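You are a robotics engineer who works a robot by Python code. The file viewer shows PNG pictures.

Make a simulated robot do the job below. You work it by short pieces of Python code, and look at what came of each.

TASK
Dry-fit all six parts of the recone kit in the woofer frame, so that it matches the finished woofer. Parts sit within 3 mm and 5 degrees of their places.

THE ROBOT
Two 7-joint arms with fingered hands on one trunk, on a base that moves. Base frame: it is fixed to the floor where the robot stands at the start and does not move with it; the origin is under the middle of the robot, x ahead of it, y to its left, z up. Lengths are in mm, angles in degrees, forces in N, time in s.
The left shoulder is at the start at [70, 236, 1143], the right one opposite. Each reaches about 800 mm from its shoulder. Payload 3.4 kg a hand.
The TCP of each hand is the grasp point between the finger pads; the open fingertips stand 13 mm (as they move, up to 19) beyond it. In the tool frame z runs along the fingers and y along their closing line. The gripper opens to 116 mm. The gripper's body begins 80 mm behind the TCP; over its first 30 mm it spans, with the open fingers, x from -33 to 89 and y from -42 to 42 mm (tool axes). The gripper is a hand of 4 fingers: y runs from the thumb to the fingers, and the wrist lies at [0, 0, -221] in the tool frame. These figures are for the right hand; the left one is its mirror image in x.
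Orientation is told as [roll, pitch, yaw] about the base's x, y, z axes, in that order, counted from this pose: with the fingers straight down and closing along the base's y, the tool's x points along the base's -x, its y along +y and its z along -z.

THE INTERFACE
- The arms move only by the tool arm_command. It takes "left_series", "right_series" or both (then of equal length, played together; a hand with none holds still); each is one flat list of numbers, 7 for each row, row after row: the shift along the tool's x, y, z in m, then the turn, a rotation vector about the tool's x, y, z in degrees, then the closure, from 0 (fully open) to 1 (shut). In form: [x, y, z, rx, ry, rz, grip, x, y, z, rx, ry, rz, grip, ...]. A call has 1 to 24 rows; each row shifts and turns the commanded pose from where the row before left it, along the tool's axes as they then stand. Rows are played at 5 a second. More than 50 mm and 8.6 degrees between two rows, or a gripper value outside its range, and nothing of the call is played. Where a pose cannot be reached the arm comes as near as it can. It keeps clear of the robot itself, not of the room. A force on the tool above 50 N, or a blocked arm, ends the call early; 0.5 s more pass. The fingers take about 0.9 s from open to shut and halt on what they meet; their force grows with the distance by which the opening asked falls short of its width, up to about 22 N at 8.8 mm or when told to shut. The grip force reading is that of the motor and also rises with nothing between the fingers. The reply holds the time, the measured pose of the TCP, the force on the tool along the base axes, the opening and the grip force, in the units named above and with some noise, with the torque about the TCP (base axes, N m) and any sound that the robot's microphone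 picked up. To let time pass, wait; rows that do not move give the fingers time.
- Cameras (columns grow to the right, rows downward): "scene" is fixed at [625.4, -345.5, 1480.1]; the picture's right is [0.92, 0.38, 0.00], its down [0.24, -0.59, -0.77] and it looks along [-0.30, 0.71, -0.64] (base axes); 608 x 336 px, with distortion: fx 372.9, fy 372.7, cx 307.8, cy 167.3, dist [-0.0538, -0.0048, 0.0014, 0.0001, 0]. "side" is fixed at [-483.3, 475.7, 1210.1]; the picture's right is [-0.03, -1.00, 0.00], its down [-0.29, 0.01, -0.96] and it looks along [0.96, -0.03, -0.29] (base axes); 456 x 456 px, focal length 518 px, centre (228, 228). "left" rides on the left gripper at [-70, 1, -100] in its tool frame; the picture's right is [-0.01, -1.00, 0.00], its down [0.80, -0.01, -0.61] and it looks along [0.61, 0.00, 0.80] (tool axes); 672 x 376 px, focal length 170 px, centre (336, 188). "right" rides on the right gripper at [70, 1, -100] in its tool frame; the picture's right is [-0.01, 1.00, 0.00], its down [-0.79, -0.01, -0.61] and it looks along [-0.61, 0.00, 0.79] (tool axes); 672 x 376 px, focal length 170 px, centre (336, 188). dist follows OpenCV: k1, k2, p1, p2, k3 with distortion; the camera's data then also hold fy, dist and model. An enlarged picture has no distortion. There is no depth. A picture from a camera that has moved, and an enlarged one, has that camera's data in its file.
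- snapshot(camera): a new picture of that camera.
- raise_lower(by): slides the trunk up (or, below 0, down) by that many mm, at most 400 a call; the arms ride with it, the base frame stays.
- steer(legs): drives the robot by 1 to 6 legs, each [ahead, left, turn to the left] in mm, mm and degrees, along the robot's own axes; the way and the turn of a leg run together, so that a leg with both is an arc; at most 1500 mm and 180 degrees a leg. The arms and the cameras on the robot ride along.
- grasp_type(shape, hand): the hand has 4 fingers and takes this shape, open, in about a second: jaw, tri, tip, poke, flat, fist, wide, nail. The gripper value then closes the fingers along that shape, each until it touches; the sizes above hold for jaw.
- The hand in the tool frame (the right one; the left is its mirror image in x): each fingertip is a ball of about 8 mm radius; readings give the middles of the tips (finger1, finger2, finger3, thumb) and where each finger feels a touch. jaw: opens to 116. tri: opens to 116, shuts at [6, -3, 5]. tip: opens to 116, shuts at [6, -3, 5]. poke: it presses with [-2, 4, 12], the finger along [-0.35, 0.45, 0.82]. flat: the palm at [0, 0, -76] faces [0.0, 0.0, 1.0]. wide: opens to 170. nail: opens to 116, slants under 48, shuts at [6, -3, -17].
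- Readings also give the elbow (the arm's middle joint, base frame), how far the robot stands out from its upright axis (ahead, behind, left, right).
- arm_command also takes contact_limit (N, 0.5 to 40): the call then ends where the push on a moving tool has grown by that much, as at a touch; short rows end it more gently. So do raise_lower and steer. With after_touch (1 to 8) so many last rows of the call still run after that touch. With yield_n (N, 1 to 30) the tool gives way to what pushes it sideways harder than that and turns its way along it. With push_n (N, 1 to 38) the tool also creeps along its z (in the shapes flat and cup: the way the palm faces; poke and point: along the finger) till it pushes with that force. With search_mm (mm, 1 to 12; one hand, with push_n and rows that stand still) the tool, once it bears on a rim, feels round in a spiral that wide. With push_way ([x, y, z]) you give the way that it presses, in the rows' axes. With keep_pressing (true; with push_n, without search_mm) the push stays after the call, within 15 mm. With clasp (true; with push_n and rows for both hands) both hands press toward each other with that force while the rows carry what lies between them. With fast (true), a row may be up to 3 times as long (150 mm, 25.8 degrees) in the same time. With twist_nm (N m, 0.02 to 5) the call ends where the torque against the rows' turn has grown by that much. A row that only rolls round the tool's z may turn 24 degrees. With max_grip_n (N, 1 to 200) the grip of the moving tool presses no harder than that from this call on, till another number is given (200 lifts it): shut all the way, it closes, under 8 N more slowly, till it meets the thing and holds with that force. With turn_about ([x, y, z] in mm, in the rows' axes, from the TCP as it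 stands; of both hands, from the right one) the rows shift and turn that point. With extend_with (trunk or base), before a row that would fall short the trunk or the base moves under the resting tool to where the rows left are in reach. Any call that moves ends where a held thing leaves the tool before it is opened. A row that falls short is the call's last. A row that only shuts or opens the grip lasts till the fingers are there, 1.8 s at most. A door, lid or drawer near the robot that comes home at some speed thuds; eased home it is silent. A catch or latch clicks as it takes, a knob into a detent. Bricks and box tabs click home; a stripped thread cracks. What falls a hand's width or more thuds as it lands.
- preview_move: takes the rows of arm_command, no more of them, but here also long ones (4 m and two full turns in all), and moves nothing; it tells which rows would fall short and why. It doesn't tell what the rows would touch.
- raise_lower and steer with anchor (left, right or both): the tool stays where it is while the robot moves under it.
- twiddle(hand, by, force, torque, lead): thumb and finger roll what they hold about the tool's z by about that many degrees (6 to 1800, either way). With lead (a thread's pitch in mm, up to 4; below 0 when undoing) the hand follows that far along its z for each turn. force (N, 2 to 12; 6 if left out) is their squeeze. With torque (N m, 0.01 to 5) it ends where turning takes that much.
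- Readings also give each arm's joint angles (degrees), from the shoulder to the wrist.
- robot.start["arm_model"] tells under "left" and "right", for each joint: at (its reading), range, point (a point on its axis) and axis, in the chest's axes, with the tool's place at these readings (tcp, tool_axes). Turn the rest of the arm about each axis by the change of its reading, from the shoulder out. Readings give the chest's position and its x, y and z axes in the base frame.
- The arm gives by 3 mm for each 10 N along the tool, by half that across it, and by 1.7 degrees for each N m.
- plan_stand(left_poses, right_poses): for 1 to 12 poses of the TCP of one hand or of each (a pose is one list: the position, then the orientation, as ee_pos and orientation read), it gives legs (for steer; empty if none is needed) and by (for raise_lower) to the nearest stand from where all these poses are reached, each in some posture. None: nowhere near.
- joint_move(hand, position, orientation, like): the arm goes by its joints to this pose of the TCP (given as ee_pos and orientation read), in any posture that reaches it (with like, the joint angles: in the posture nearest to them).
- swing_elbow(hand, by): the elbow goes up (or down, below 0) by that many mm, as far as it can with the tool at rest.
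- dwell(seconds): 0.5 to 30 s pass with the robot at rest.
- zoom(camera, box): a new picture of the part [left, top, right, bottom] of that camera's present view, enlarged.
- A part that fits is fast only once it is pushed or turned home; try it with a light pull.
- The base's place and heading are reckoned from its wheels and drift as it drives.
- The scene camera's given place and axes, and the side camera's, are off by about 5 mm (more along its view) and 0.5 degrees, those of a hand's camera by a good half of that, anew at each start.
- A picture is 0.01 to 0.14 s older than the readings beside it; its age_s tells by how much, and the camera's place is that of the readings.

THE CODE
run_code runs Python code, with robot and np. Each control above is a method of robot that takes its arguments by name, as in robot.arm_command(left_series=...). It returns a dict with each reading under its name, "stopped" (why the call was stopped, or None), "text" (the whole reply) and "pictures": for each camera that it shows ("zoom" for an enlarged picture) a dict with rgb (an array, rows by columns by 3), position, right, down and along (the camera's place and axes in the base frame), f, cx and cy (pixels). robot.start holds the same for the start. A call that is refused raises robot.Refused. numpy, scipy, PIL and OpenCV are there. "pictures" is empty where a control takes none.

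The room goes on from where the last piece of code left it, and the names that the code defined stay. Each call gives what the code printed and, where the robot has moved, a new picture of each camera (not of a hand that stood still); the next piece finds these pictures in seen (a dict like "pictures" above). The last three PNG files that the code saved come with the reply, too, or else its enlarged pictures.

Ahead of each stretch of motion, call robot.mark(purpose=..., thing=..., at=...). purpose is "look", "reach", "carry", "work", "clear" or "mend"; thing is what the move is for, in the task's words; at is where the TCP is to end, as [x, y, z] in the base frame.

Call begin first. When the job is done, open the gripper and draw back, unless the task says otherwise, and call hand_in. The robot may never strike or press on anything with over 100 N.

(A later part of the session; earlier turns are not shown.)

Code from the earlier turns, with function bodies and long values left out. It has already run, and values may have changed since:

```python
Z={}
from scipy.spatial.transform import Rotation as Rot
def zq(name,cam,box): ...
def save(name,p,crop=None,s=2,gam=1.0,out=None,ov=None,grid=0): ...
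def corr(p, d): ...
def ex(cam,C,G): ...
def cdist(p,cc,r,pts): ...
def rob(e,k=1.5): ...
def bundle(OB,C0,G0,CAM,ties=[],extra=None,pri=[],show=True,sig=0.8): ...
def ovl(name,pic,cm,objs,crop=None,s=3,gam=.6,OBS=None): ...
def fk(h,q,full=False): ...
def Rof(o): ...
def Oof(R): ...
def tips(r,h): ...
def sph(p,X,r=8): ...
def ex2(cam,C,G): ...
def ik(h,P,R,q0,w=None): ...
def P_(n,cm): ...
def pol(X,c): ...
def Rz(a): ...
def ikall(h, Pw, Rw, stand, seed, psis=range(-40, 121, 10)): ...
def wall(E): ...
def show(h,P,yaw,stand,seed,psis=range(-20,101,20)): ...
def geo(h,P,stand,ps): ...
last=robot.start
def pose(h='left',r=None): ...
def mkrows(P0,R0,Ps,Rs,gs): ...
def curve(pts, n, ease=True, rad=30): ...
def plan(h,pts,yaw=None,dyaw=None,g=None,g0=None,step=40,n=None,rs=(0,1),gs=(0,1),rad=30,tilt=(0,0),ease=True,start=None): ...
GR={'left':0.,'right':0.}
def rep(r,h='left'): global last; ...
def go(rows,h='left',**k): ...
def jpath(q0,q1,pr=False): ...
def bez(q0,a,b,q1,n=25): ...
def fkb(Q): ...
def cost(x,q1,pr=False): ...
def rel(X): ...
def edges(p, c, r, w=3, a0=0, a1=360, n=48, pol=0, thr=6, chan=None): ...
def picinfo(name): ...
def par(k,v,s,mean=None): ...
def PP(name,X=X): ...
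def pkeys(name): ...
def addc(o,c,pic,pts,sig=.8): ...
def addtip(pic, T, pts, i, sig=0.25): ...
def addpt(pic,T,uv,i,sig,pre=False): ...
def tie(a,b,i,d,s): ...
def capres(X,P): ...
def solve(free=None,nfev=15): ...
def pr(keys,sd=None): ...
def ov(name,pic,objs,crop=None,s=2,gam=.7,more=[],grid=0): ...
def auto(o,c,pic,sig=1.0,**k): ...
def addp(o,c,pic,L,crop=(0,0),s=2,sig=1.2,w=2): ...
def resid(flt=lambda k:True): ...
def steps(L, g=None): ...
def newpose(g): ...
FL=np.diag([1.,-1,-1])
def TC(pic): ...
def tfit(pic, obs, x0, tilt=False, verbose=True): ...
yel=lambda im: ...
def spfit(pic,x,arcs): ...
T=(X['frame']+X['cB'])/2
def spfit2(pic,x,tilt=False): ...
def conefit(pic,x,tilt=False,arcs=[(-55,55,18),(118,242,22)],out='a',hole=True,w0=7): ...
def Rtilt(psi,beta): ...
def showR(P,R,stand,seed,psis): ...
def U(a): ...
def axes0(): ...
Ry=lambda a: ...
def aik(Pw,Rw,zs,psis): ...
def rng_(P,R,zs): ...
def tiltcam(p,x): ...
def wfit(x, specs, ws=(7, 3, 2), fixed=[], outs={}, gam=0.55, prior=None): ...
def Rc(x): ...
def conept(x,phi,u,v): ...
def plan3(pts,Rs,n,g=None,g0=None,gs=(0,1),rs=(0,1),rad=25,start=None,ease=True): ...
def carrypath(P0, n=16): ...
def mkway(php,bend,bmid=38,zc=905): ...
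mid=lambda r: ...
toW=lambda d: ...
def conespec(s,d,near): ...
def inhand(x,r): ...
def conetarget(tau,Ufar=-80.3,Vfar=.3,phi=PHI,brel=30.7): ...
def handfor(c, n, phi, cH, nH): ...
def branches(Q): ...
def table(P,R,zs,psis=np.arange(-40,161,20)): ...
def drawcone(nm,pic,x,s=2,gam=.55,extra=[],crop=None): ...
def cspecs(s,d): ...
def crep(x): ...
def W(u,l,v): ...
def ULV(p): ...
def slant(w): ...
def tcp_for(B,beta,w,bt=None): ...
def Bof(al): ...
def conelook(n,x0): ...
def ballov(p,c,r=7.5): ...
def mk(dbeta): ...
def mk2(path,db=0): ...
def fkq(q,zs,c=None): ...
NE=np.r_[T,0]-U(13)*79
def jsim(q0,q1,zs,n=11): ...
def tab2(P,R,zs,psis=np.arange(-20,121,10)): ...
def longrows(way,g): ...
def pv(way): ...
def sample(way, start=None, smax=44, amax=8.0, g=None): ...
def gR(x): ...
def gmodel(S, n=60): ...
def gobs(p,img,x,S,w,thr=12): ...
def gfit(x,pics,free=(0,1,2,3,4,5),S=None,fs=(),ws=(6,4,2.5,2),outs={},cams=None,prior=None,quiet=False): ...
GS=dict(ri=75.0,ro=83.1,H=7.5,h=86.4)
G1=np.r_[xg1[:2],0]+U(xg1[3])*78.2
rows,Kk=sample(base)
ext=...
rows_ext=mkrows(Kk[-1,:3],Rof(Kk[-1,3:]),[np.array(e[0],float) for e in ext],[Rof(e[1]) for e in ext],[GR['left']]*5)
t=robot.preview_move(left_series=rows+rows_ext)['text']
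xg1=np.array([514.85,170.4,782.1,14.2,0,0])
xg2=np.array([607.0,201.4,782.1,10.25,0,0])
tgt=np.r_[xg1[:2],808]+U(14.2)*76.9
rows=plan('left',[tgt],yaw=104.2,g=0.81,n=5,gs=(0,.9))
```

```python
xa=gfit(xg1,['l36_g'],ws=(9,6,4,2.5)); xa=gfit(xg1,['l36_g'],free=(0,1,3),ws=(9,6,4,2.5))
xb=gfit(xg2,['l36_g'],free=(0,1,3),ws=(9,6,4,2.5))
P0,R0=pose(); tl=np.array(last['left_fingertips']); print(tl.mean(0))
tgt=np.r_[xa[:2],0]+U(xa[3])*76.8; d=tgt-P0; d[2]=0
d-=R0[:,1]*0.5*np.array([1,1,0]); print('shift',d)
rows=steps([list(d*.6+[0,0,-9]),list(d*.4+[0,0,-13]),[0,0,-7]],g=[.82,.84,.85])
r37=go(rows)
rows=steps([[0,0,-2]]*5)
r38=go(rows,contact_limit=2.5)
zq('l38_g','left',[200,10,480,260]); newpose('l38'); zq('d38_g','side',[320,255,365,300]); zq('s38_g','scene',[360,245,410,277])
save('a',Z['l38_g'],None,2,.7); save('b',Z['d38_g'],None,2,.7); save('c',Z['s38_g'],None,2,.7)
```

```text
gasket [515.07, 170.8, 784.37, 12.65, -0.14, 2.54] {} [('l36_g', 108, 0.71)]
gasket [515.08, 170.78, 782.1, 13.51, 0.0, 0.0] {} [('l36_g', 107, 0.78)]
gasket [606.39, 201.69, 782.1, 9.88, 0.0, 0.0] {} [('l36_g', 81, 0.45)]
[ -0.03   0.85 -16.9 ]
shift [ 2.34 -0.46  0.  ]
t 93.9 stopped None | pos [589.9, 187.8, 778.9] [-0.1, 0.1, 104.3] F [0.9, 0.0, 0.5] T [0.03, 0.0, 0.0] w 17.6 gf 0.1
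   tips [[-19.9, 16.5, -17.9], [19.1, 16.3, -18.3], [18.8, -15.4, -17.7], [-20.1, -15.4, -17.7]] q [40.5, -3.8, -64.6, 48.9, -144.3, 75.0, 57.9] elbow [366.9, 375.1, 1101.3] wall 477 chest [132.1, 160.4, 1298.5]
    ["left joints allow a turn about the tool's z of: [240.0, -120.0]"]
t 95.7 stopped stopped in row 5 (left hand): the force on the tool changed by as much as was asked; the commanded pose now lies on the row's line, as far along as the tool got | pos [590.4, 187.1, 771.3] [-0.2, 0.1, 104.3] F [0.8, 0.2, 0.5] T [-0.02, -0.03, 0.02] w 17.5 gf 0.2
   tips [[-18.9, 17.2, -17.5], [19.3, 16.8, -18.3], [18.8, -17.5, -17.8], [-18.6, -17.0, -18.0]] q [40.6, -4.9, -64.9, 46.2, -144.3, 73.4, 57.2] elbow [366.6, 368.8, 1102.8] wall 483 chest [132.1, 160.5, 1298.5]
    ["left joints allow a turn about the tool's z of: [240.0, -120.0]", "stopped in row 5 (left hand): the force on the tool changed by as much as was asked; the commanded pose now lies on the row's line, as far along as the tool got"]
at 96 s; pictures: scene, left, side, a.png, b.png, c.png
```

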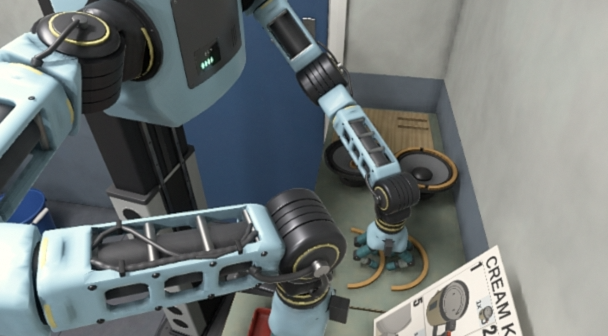

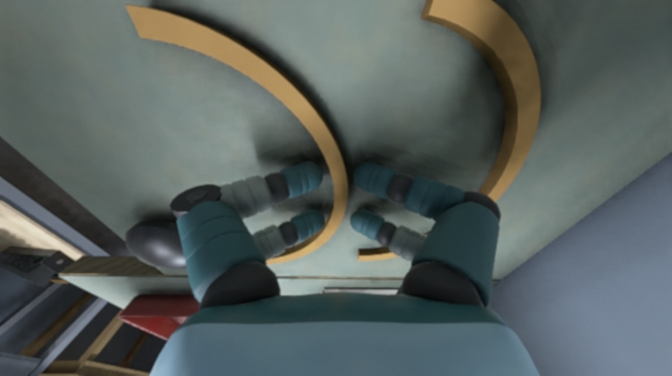

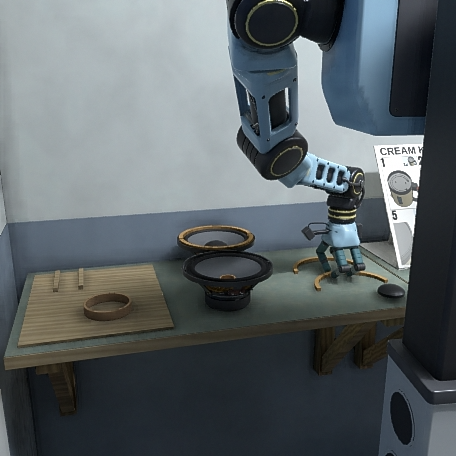

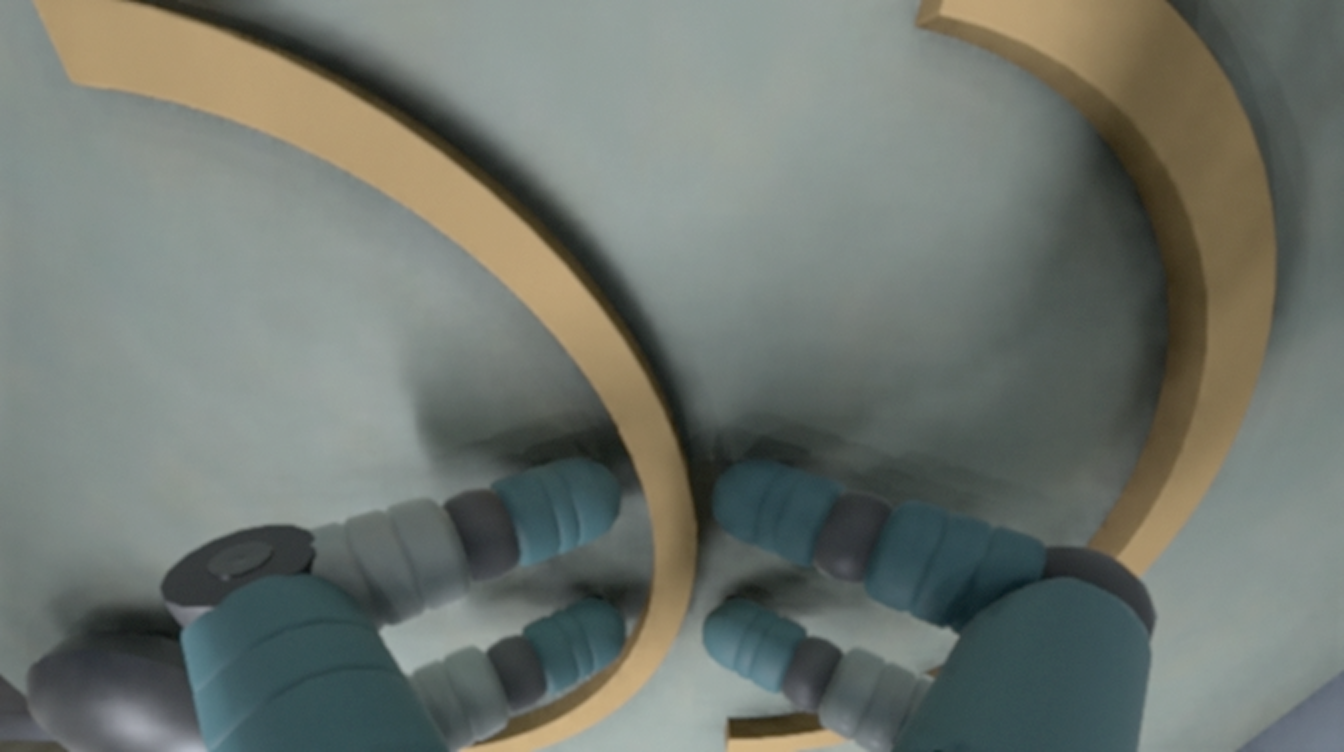

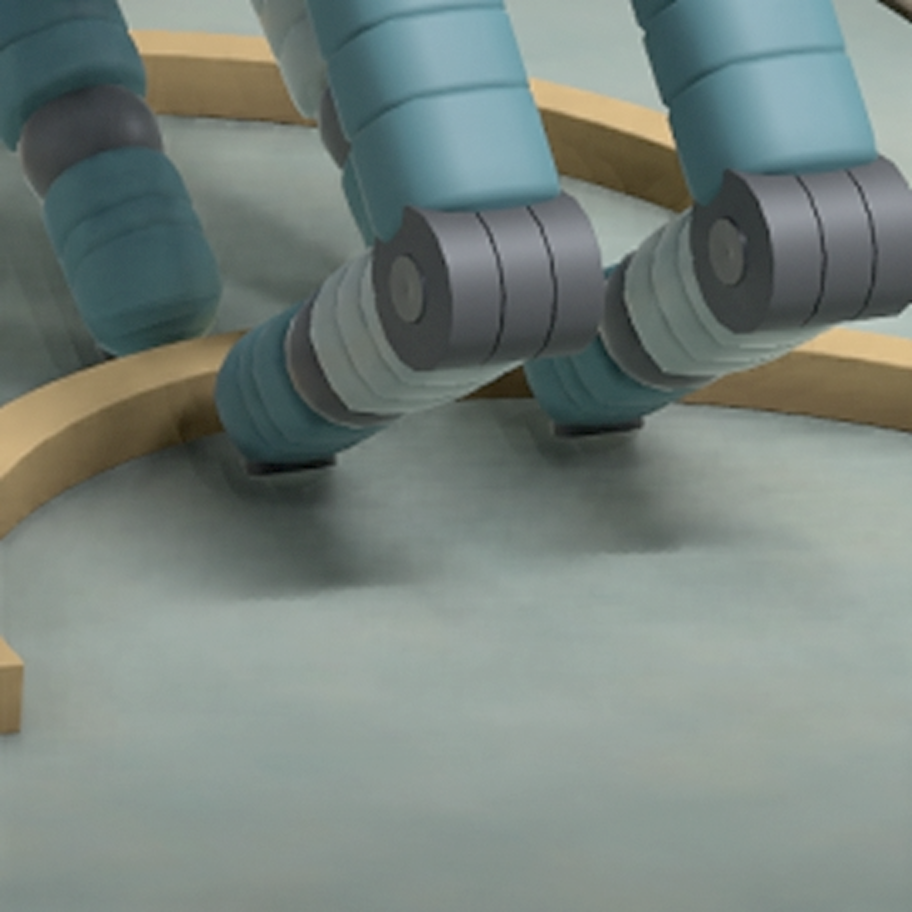

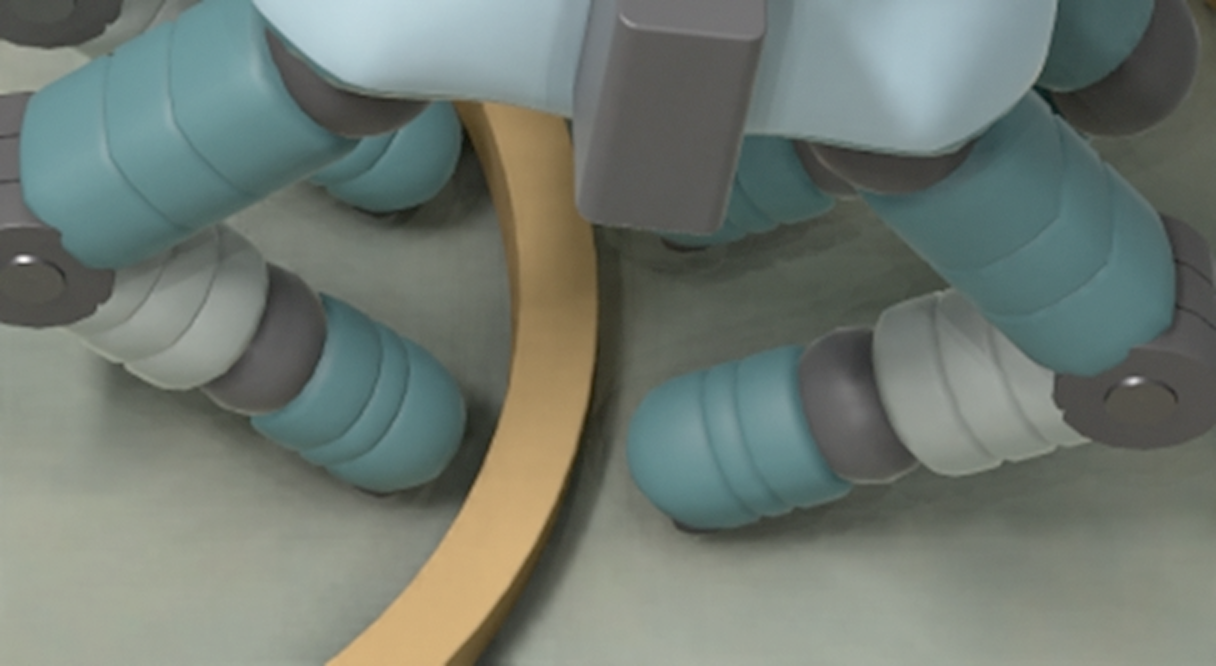

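```python
r39=go([0,0,0,0,0,0,.85]+[0,0,0,0,0,0,1.0]*2,push_n=3,max_grip_n=4)
zq('l39_g','left',[100,0,480,280]); newpose('l39'); zq('d39_g','side',[320,255,365,300]); zq('s39_g','scene',[360,245,410,277])
save('a',Z['l39_g'],None,2,.7); save('b',Z['d39_g'],None,2,.7); save('c',Z['s39_g'],None,2,.7)
```

```text
t 96.9 stopped None | pos [590.9, 187.4, 770.1] [-0.2, 0.0, 104.3] F [0.5, 0.5, 2.9] T [0.02, 0.02, 0.0] w 5.7 gf 4.3
   tips [[-19.6, 11.1, -18.3], [18.9, 11.4, -17.9], [19.3, -10.3, -17.9], [-18.6, -10.1, -17.5]] q [40.7, -5.1, -64.9, 45.6, -144.2, 73.1, 57.1] elbow [368.3, 369.2, 1103.5] wall 483 chest [131.7, 160.4, 1298.5]
    ['left_mean force: [0.25, 0.19, 2.44]', 'left_touch: [[-20.0, 4.7, -16.0], [19.9, 5.9, -18.1], [18.2, -4.8, -15.0], [-15.9, -4.9, -15.4]]', "left joints allow a turn about the tool's z of: [240.0, -120.0]"]
at 97 s; pictures: scene, left, side, a.png, b.png, c.png
```

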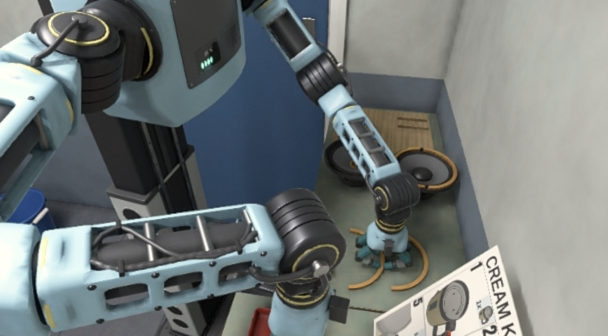

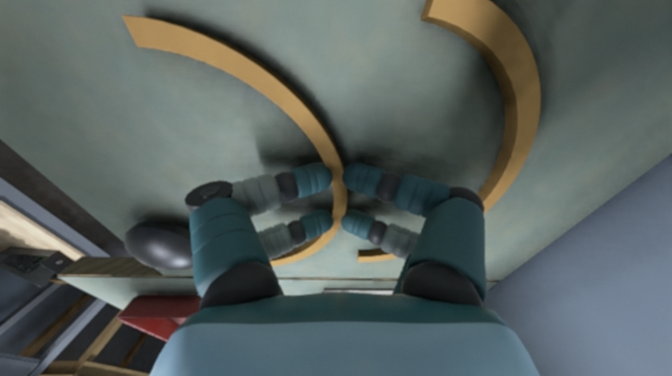

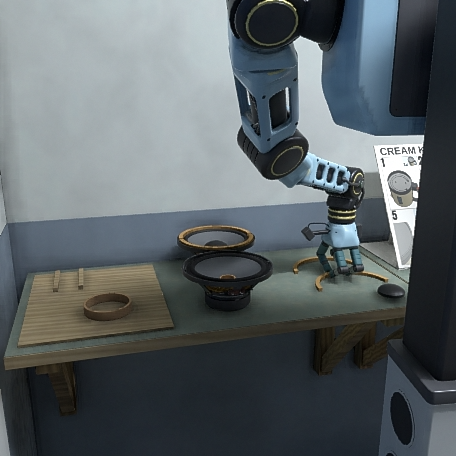

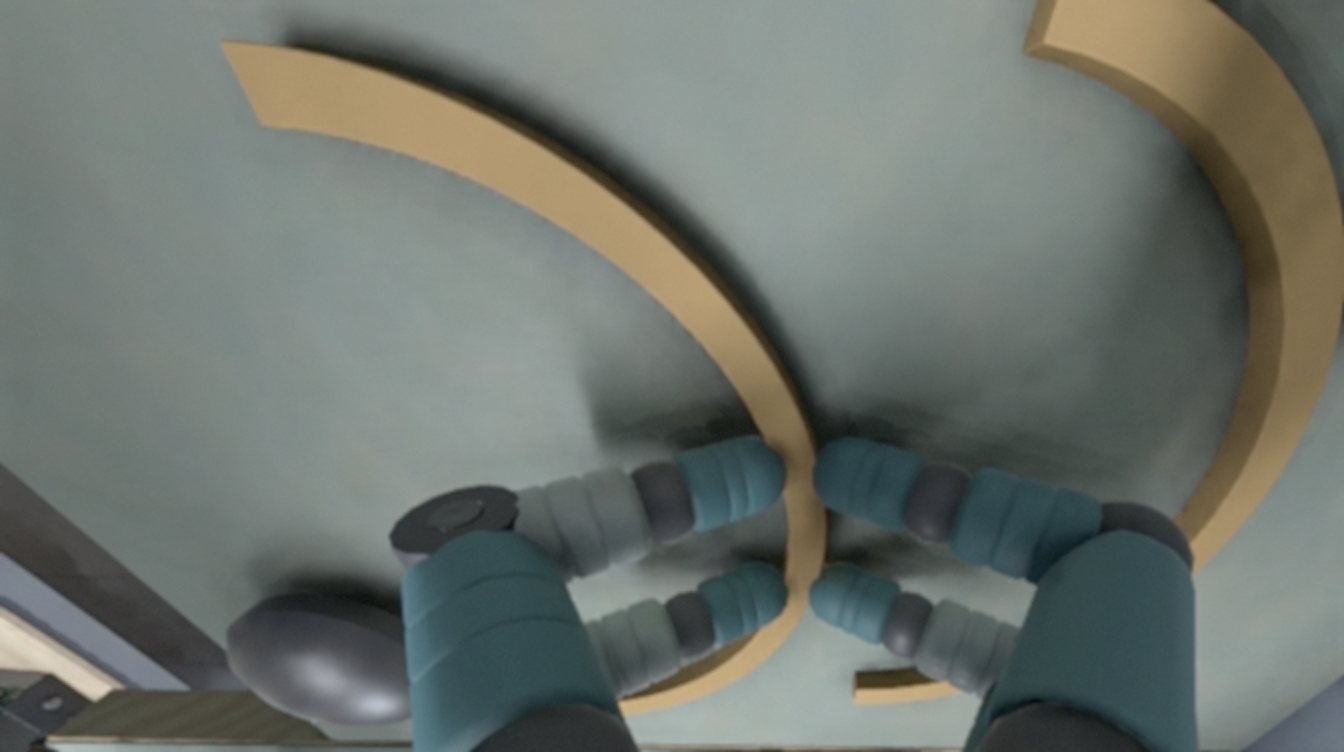

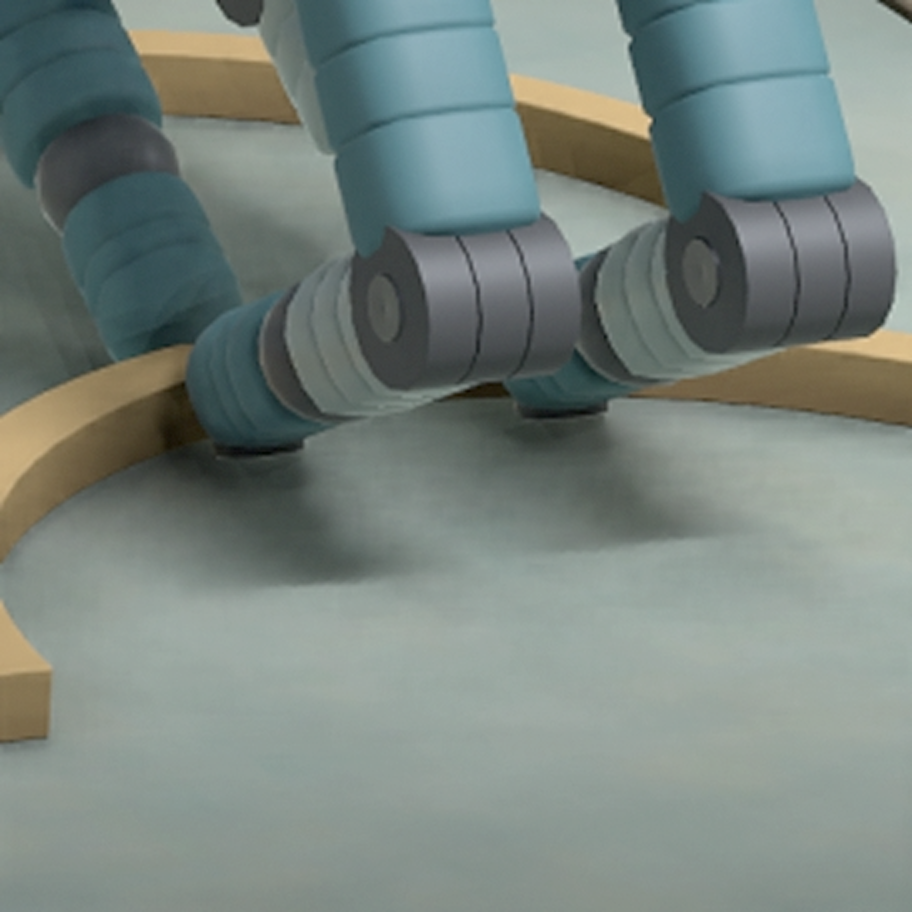

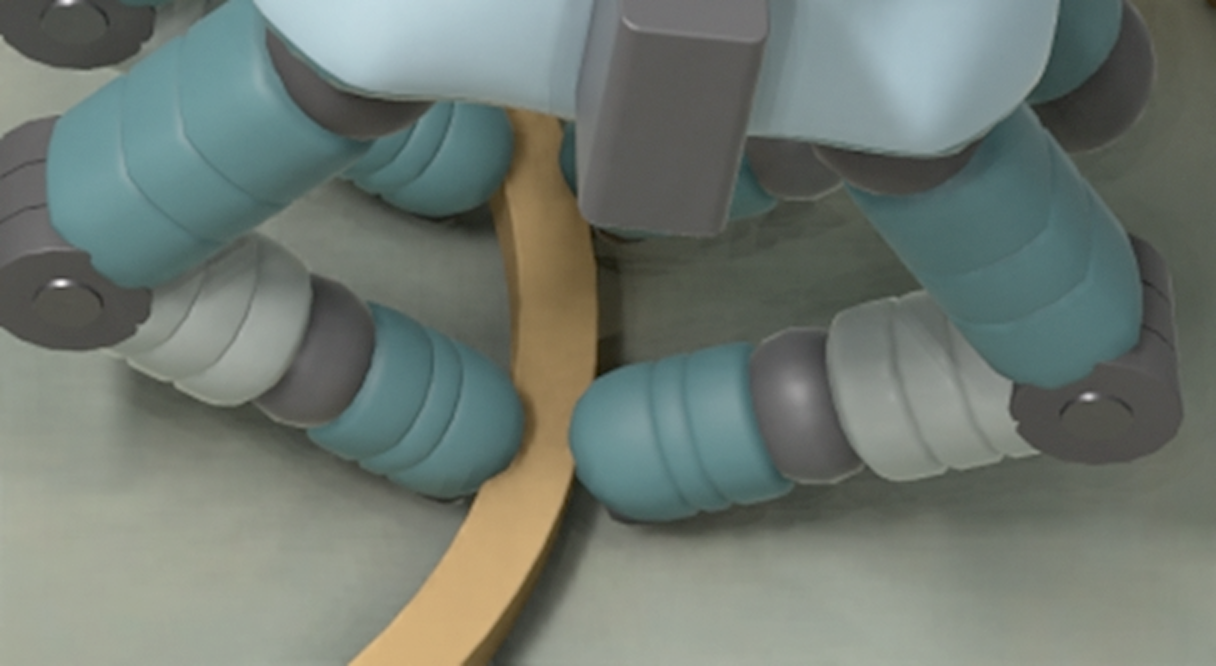

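```python
def ghand(pic,x0,out=None,free=(0,1,2,3,4,5)):
    return gfit(x0,[pic],cams={pic:TC(pic)},ws=(12,8,5,3,2),outs={out:pic} if out else {},free=free)
def toworld(xt,r=None):
    P,R=pose(r=r); M=R@FL; Rg=M@gR(xt); n=Rg[:,2]; rv=np.cross([0,0,1],n); rv=rv/max(np.linalg.norm(rv),1e-9)*np.arccos(min(1,n[2]))
    Rzz=Rot.from_rotvec(rv).as_matrix().T@Rg
    return np.r_[P+M@xt[:3],np.degrees(np.arctan2(Rzz[1,0],Rzz[0,0])),np.degrees(rv[:2])]
h39=ghand('l39_g',[0,-76.8,10,90,0,0]); print(toworld(h39))
P0,R0=pose()
robot.mark(purpose='carry',thing='gasket half',at=[float(v) for v in np.r_[T,849]-U(13)*76.8])
r40=go(steps([[0,0,8],[0,0,8]]))
zq('l40_g','left',[100,0,480,280]); newpose('l40'); zq('d40_g','side',[305,225,400,320]); zq('s40_g','scene',[335,222,435,298])
h40=ghand('l40_g',h39,'a'); print(toworld(h40))
save('b',Z['d40_g'],None,2,.7); save('c',Z['s40_g'],None,2,.7)
```

```text
gasket [0.69, -77.8, 9.63, 91.86, 0.41, -0.24] {} [('l39_g', 94, 0.69)]
[515.65 167.51 779.46  16.16  -0.08  -0.65]
t 97.8 stopped None | pos [590.9, 189.1, 785.7] [-0.2, 0.1, 104.3] F [-0.7, 0.2, 0.0] T [-0.02, 0.0, 0.04] w 6.3 gf 3.3
   tips [[-19.6, 11.1, -18.3], [18.9, 11.4, -17.9], [19.3, -10.3, -17.9], [-18.6, -10.1, -17.5]] q [40.7, -2.9, -64.8, 51.1, -144.0, 76.3, 58.6] elbow [369.7, 378.5, 1099.6] wall 475 chest [132.0, 160.6, 1298.5]
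    ['left_touch: [[-20.3, 4.7, -16.6], [20.1, 4.3, -16.3], [17.4, -4.4, -16.8], [-16.9, -4.0, -16.9]]', "left joints allow a turn about the tool's z of: [240.0, -120.0]"]
gasket [0.69, -77.3, 7.05, 91.8, 2.21, -0.14] {} [('l40_g', 107, 0.63)]
[516.14 169.34 792.48  16.11   0.36  -2.39]
at 98 s; pictures: scene, left, side, a.png, b.png, c.png
```

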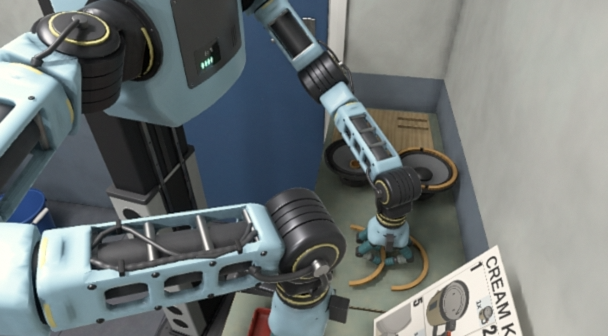

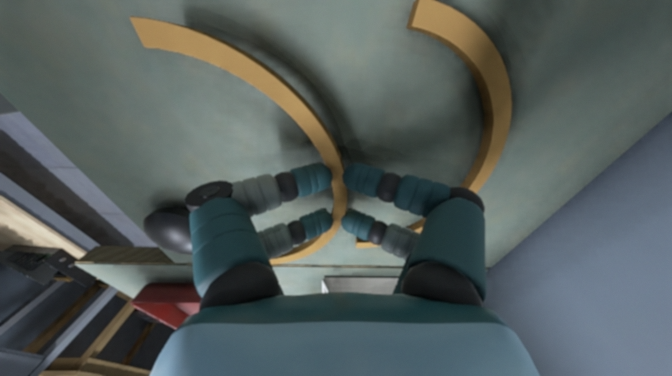

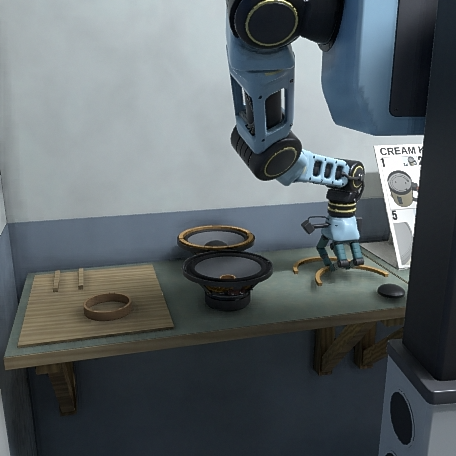

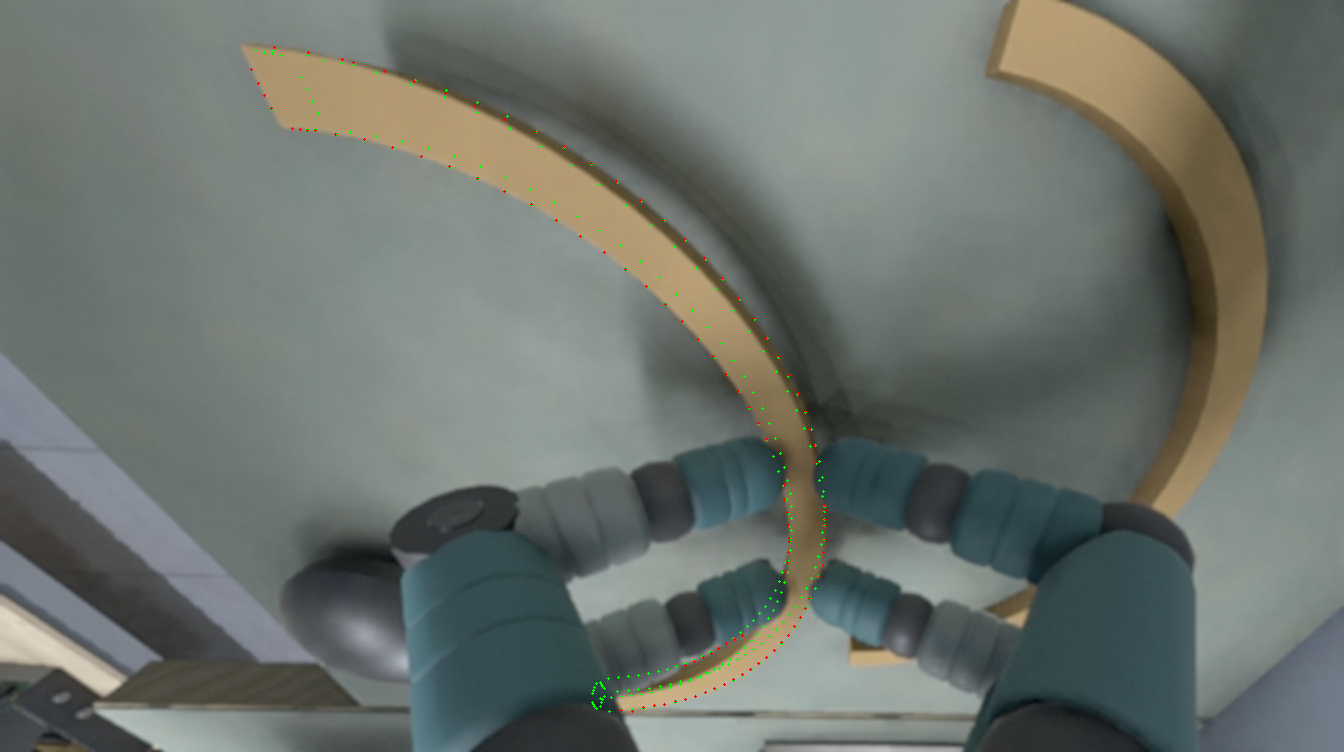

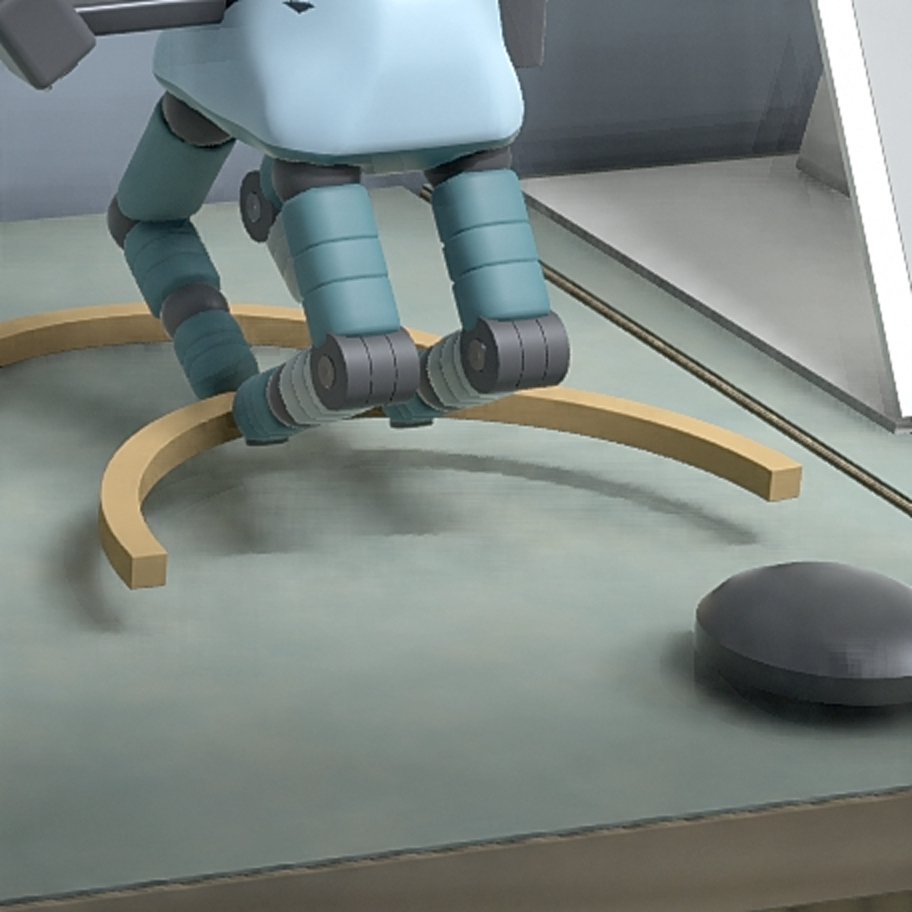

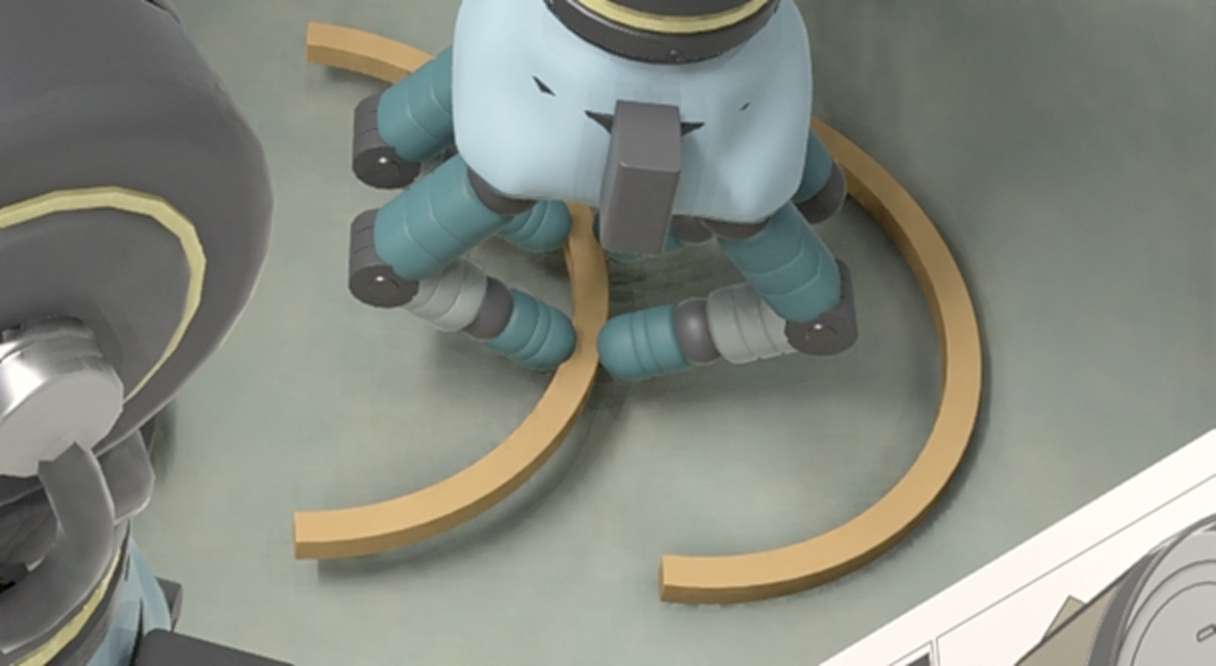

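```python
def handpose_for(xt,centre,gyaw,z):
    # upright hand pose that puts the held arc's centre over `centre`, its middle at azimuth gyaw
    yaw=gyaw-xt[3]+180
    R=Rof([0,0,yaw]); P=np.r_[centre,0]-R@FL@xt[:3]; P[2]=z; return P,yaw
Pn,yawn=handpose_for(h40,T+U(193)[:2]*0.3,193-360,868); yawn=(yawn+180)%360-180; print(Pn,yawn)
P0,R0=pose()
chk={'left_ee_pos':Pn,'left_orientation':[0,0,yawn]}; print(toworld(h40,chk))
w=[(P0+[-8,8,50],[0,0,88]),([520,270,895],[0,0,30]),([420,375,897],[0,0,-35]),(Pn+[3,-5,22],[0,0,yawn+14]),(Pn,[0,0,yawn])]
rows,Kk=sample(w,amax=8.2); print(len(Kk)); print(Kk[:,[0,1,2,5]].round(0).tolist())
t=robot.preview_move(left_series=rows)['text']; print(t[:300])
```

```text
[376.96 424.37 868.  ] -78.8037004390153
[ 452.66  440.06  875.05 -167.     -0.29    2.19]
24
[[589.0, 191.0, 798.0, 100.0], [584.0, 196.0, 820.0, 92.0], [578.0, 203.0, 834.0, 84.0], [570.0, 212.0, 846.0, 76.0], [562.0, 222.0, 855.0, 68.0], [553.0, 232.0, 864.0, 61.0], [544.0, 242.0, 872.0, 53.0], [535.0, 252.0, 878.0, 45.0], [525.0, 263.0, 884.0, 37.0], [515.0, 275.0, 888.0, 29.0], [504.0, 286.0, 891.0, 21.0], [493.0, 298.0, 894.0, 13.0], [481.0, 311.0, 895.0, 5.0], [469.0, 324.0, 896.0, -3.0], [457.0, 336.0, 896.0, -11.0], [445.0, 349.0, 896.0, -19.0], [433.0, 362.0, 896.0, -27.0], [421.0, 374.0, 896.0, -35.0], [410.0, 387.0, 895.0, -43.0], [399.0, 399.0, 893.0, -51.0], [389.0, 410.0, 890.0, -59.0], [381.0, 419.0, 885.0, -67.0], [378.0, 423.0, 874.0, -75.0], [377.0, 424.0, 868.0, -79.0]]
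every row is in reach
left fingertips at the last pose, as now bent (base frame): [[391.0, 407.0, 886.0], [383.0, 444.0, 886.0], [363.0, 440.0, 886.0], [370.0, 403.0, 887.0]]
at 98 s; pictures: scene, side
```

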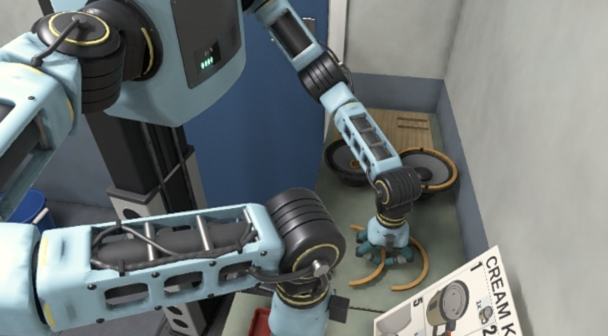

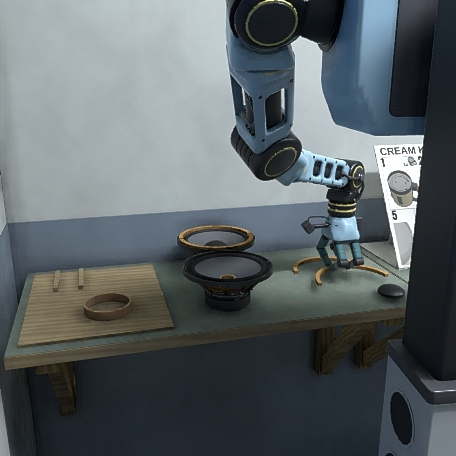

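```python
r41=go(rows)
zq('l41_g','left',[100,0,480,280]); newpose('l41'); zq('d41_g','side',[165,205,285,325]); zq('s41_g','scene',[305,122,400,195])
h41=ghand('l41_g',h40,'a'); xw=toworld(h41); print(xw)
x41=gfit(xw,['d41_g','s41_g'],ws=(10,6,4,2.5),outs={'b':'d41_g','c':'s41_g'})
```

```text
t 103.0 stopped None | pos [376.2, 422.8, 869.3] [-0.3, 0.0, -78.9] F [0.5, 0.6, -0.7] T [-0.01, -0.02, 0.03] w 6.1 gf 3.7
   tips [[-19.6, 11.1, -18.3], [18.9, 11.4, -17.9], [19.3, -10.3, -17.9], [-18.6, -10.1, -17.5]] q [43.7, 72.2, -90.4, 132.3, -132.3, 68.7, -105.2] elbow [233.5, 662.0, 1217.4] wall 168 chest [131.4, 163.2, 1299.7]
    ['left_touch: [[-20.1, 4.8, -16.7], [18.9, 3.6, -16.0], [17.1, -3.8, -16.9], [-16.6, -3.8, -17.5]]', "left joints allow a turn about the tool's z of: [70.0, -280.0]"]
gasket [-11.87, -78.99, 25.76, 132.0, 43.52, 40.94] {} [('l41_g', 0, None)]
[ 456.13  426.38  894.64 -126.78  -48.66   35.05]
gasket [445.0, 424.42, 901.85, -139.83, -50.94, 38.38] {} [('d41_g', 8, 1.12), ('s41_g', 8, 0.64)]
at 103 s; pictures: scene, left, side, a.png, b.png, c.png
```

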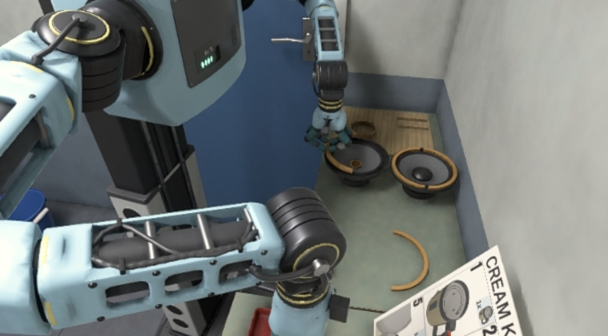

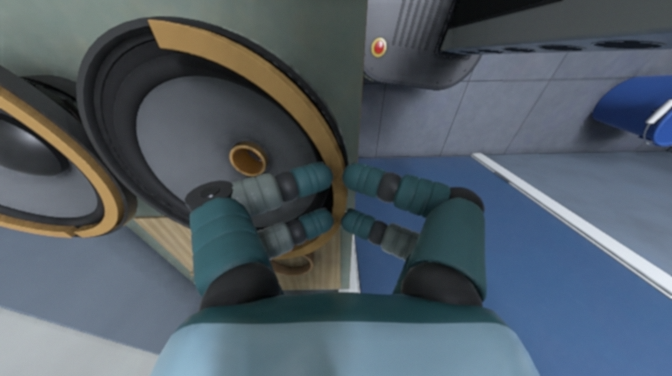

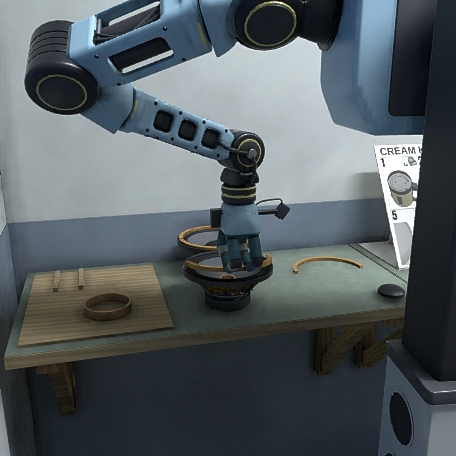

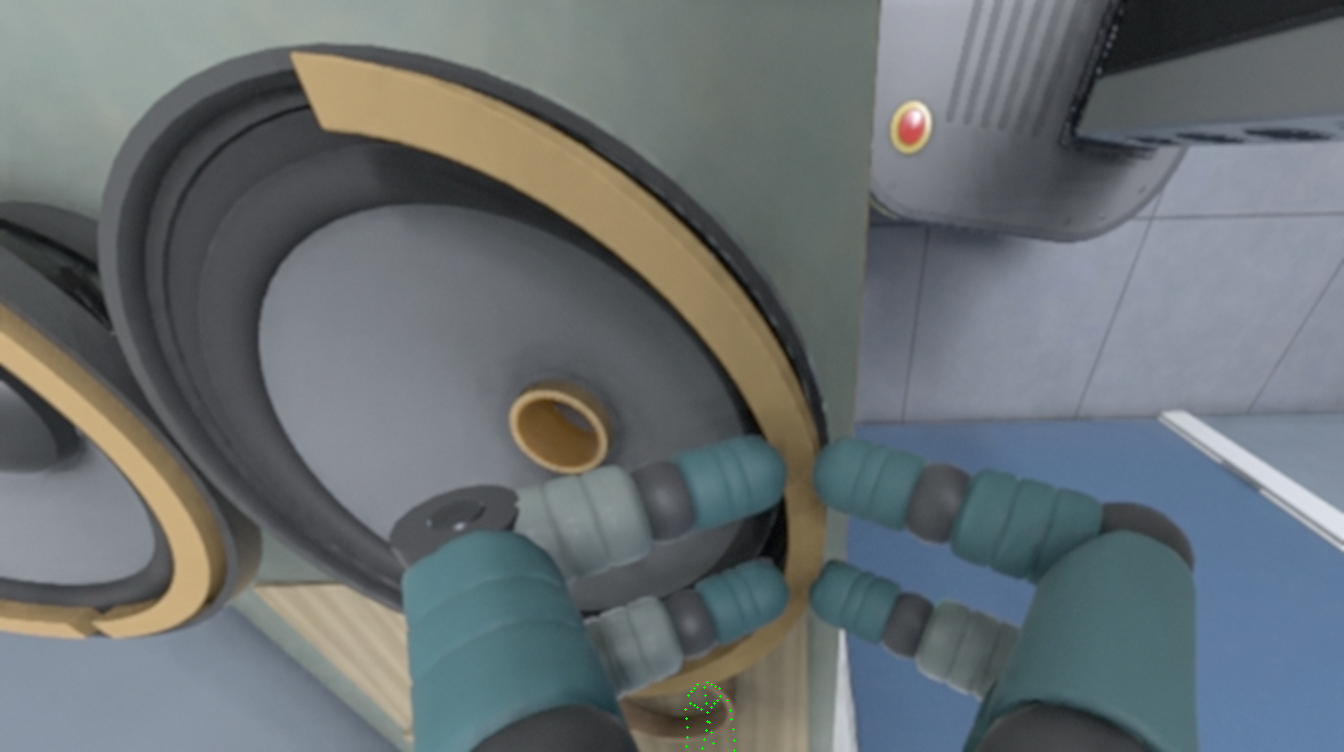

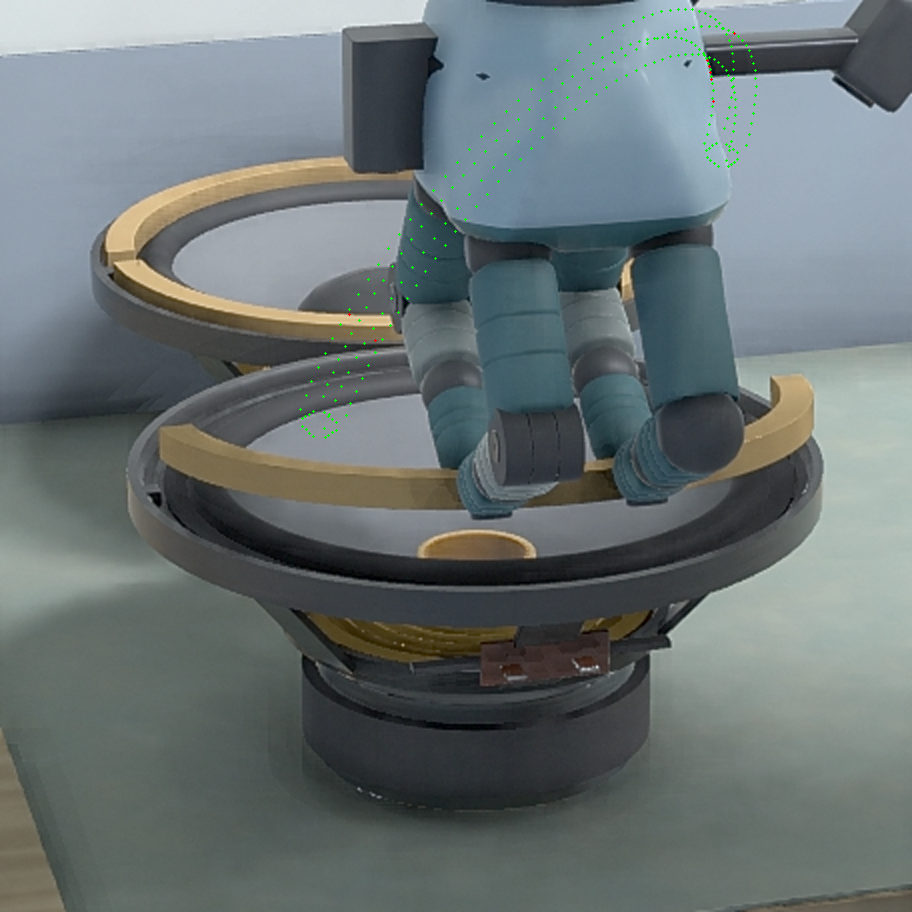

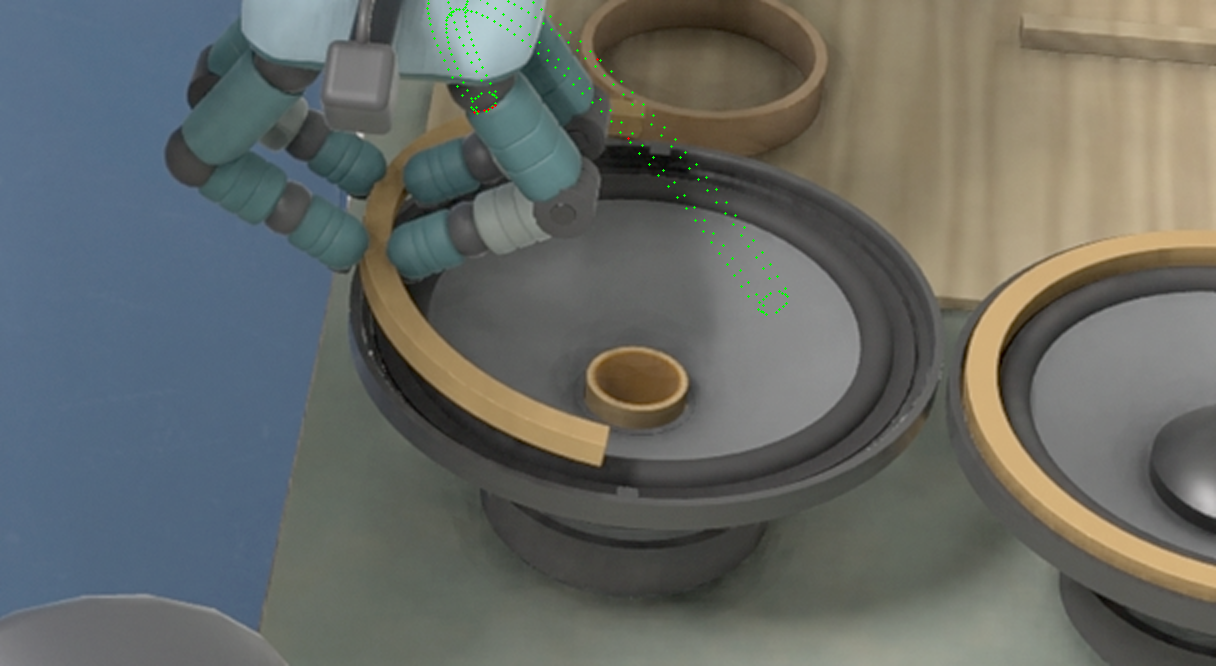

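```python
def sagged(h,dsag):
    y=h.copy(); a=np.radians(h[4]+dsag); y[4]=h[4]+dsag
    piv=np.array([h[0],0,0])+np.array([0,0,h[2]+77.3*np.sin(np.radians(h[4]))+7.0])
    Rr=Rot.from_rotvec([np.radians(dsag),0,0]).as_matrix(); y[:3]=piv+Rr@(h[:3]-piv); return y
def ghand(pic,x0,out=None,free=(0,1,2,3,4,5),ws=(8,5,3,2)):
    x0=np.array(x0,float)
    return gfit(x0,[pic],cams={pic:TC(pic)},ws=ws,outs={out:pic} if out else {},free=free,prior=lambda y:(y-x0)/np.array([2,2,6,2,5,2]))
h41=ghand('l41_g',sagged(h40,5.5),'a'); xw=toworld(h41); print(xw)
x41=gfit(xw,['d41_g','s41_g'],ws=(7,5,3,2),outs={'b':'d41_g','c':'s41_g'},prior=lambda y:(y-xw)/np.array([3,3,3,2,2,2]))
def grep_(x):
    A,M,_,_=gmodel(GS); R=gR(x); rm=79.05
    for nm,a in (('end-',-GS['h']),('mid',0),('end+',GS['h'])):
        p=x[:3]+R@np.r_[rm*np.cos(np.radians(a)),rm*np.sin(np.radians(a)),0]; u=ULV(p); print(nm,'ULV',u.round(1),'r',round(float(np.hypot(u[0],u[1])),1),end=' | ')
    print('centre',ULV(x[:3]).round(1),'yaw',round(x[3]%360,1))
grep_(xw); grep_(x41)
```

```text
gasket [0.8, -75.56, -0.57, 93.29, 9.06, -0.81] {} [('l41_g', 81, 0.97)]
[ 450.19  438.14  868.34 -165.61   -1.01    9.34]
gasket [450.63, 438.08, 868.44, -167.32, -0.95, 6.64] {} [('d41_g', 101, 0.41), ('s41_g', 92, 0.58)]
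end- ULV [77.4 -9.8 16.8] r 78.0 | mid ULV [ -3.4 -81.1  26.9] r 81.2 | end+ ULV [-80.3  -6.3  13.1] r 80.5 | centre [-1.3 -3.1 14.1] yaw 194.4
end- ULV [77.4 -7.2 15.5] r 77.8 | mid ULV [ -1.1 -81.2  23.4] r 81.2 | end+ ULV [-80.3  -8.1  14.1] r 80.7 | centre [-1.5 -2.7 14.2] yaw 192.7
at 103 s; pictures: a.png, b.png, c.png
```

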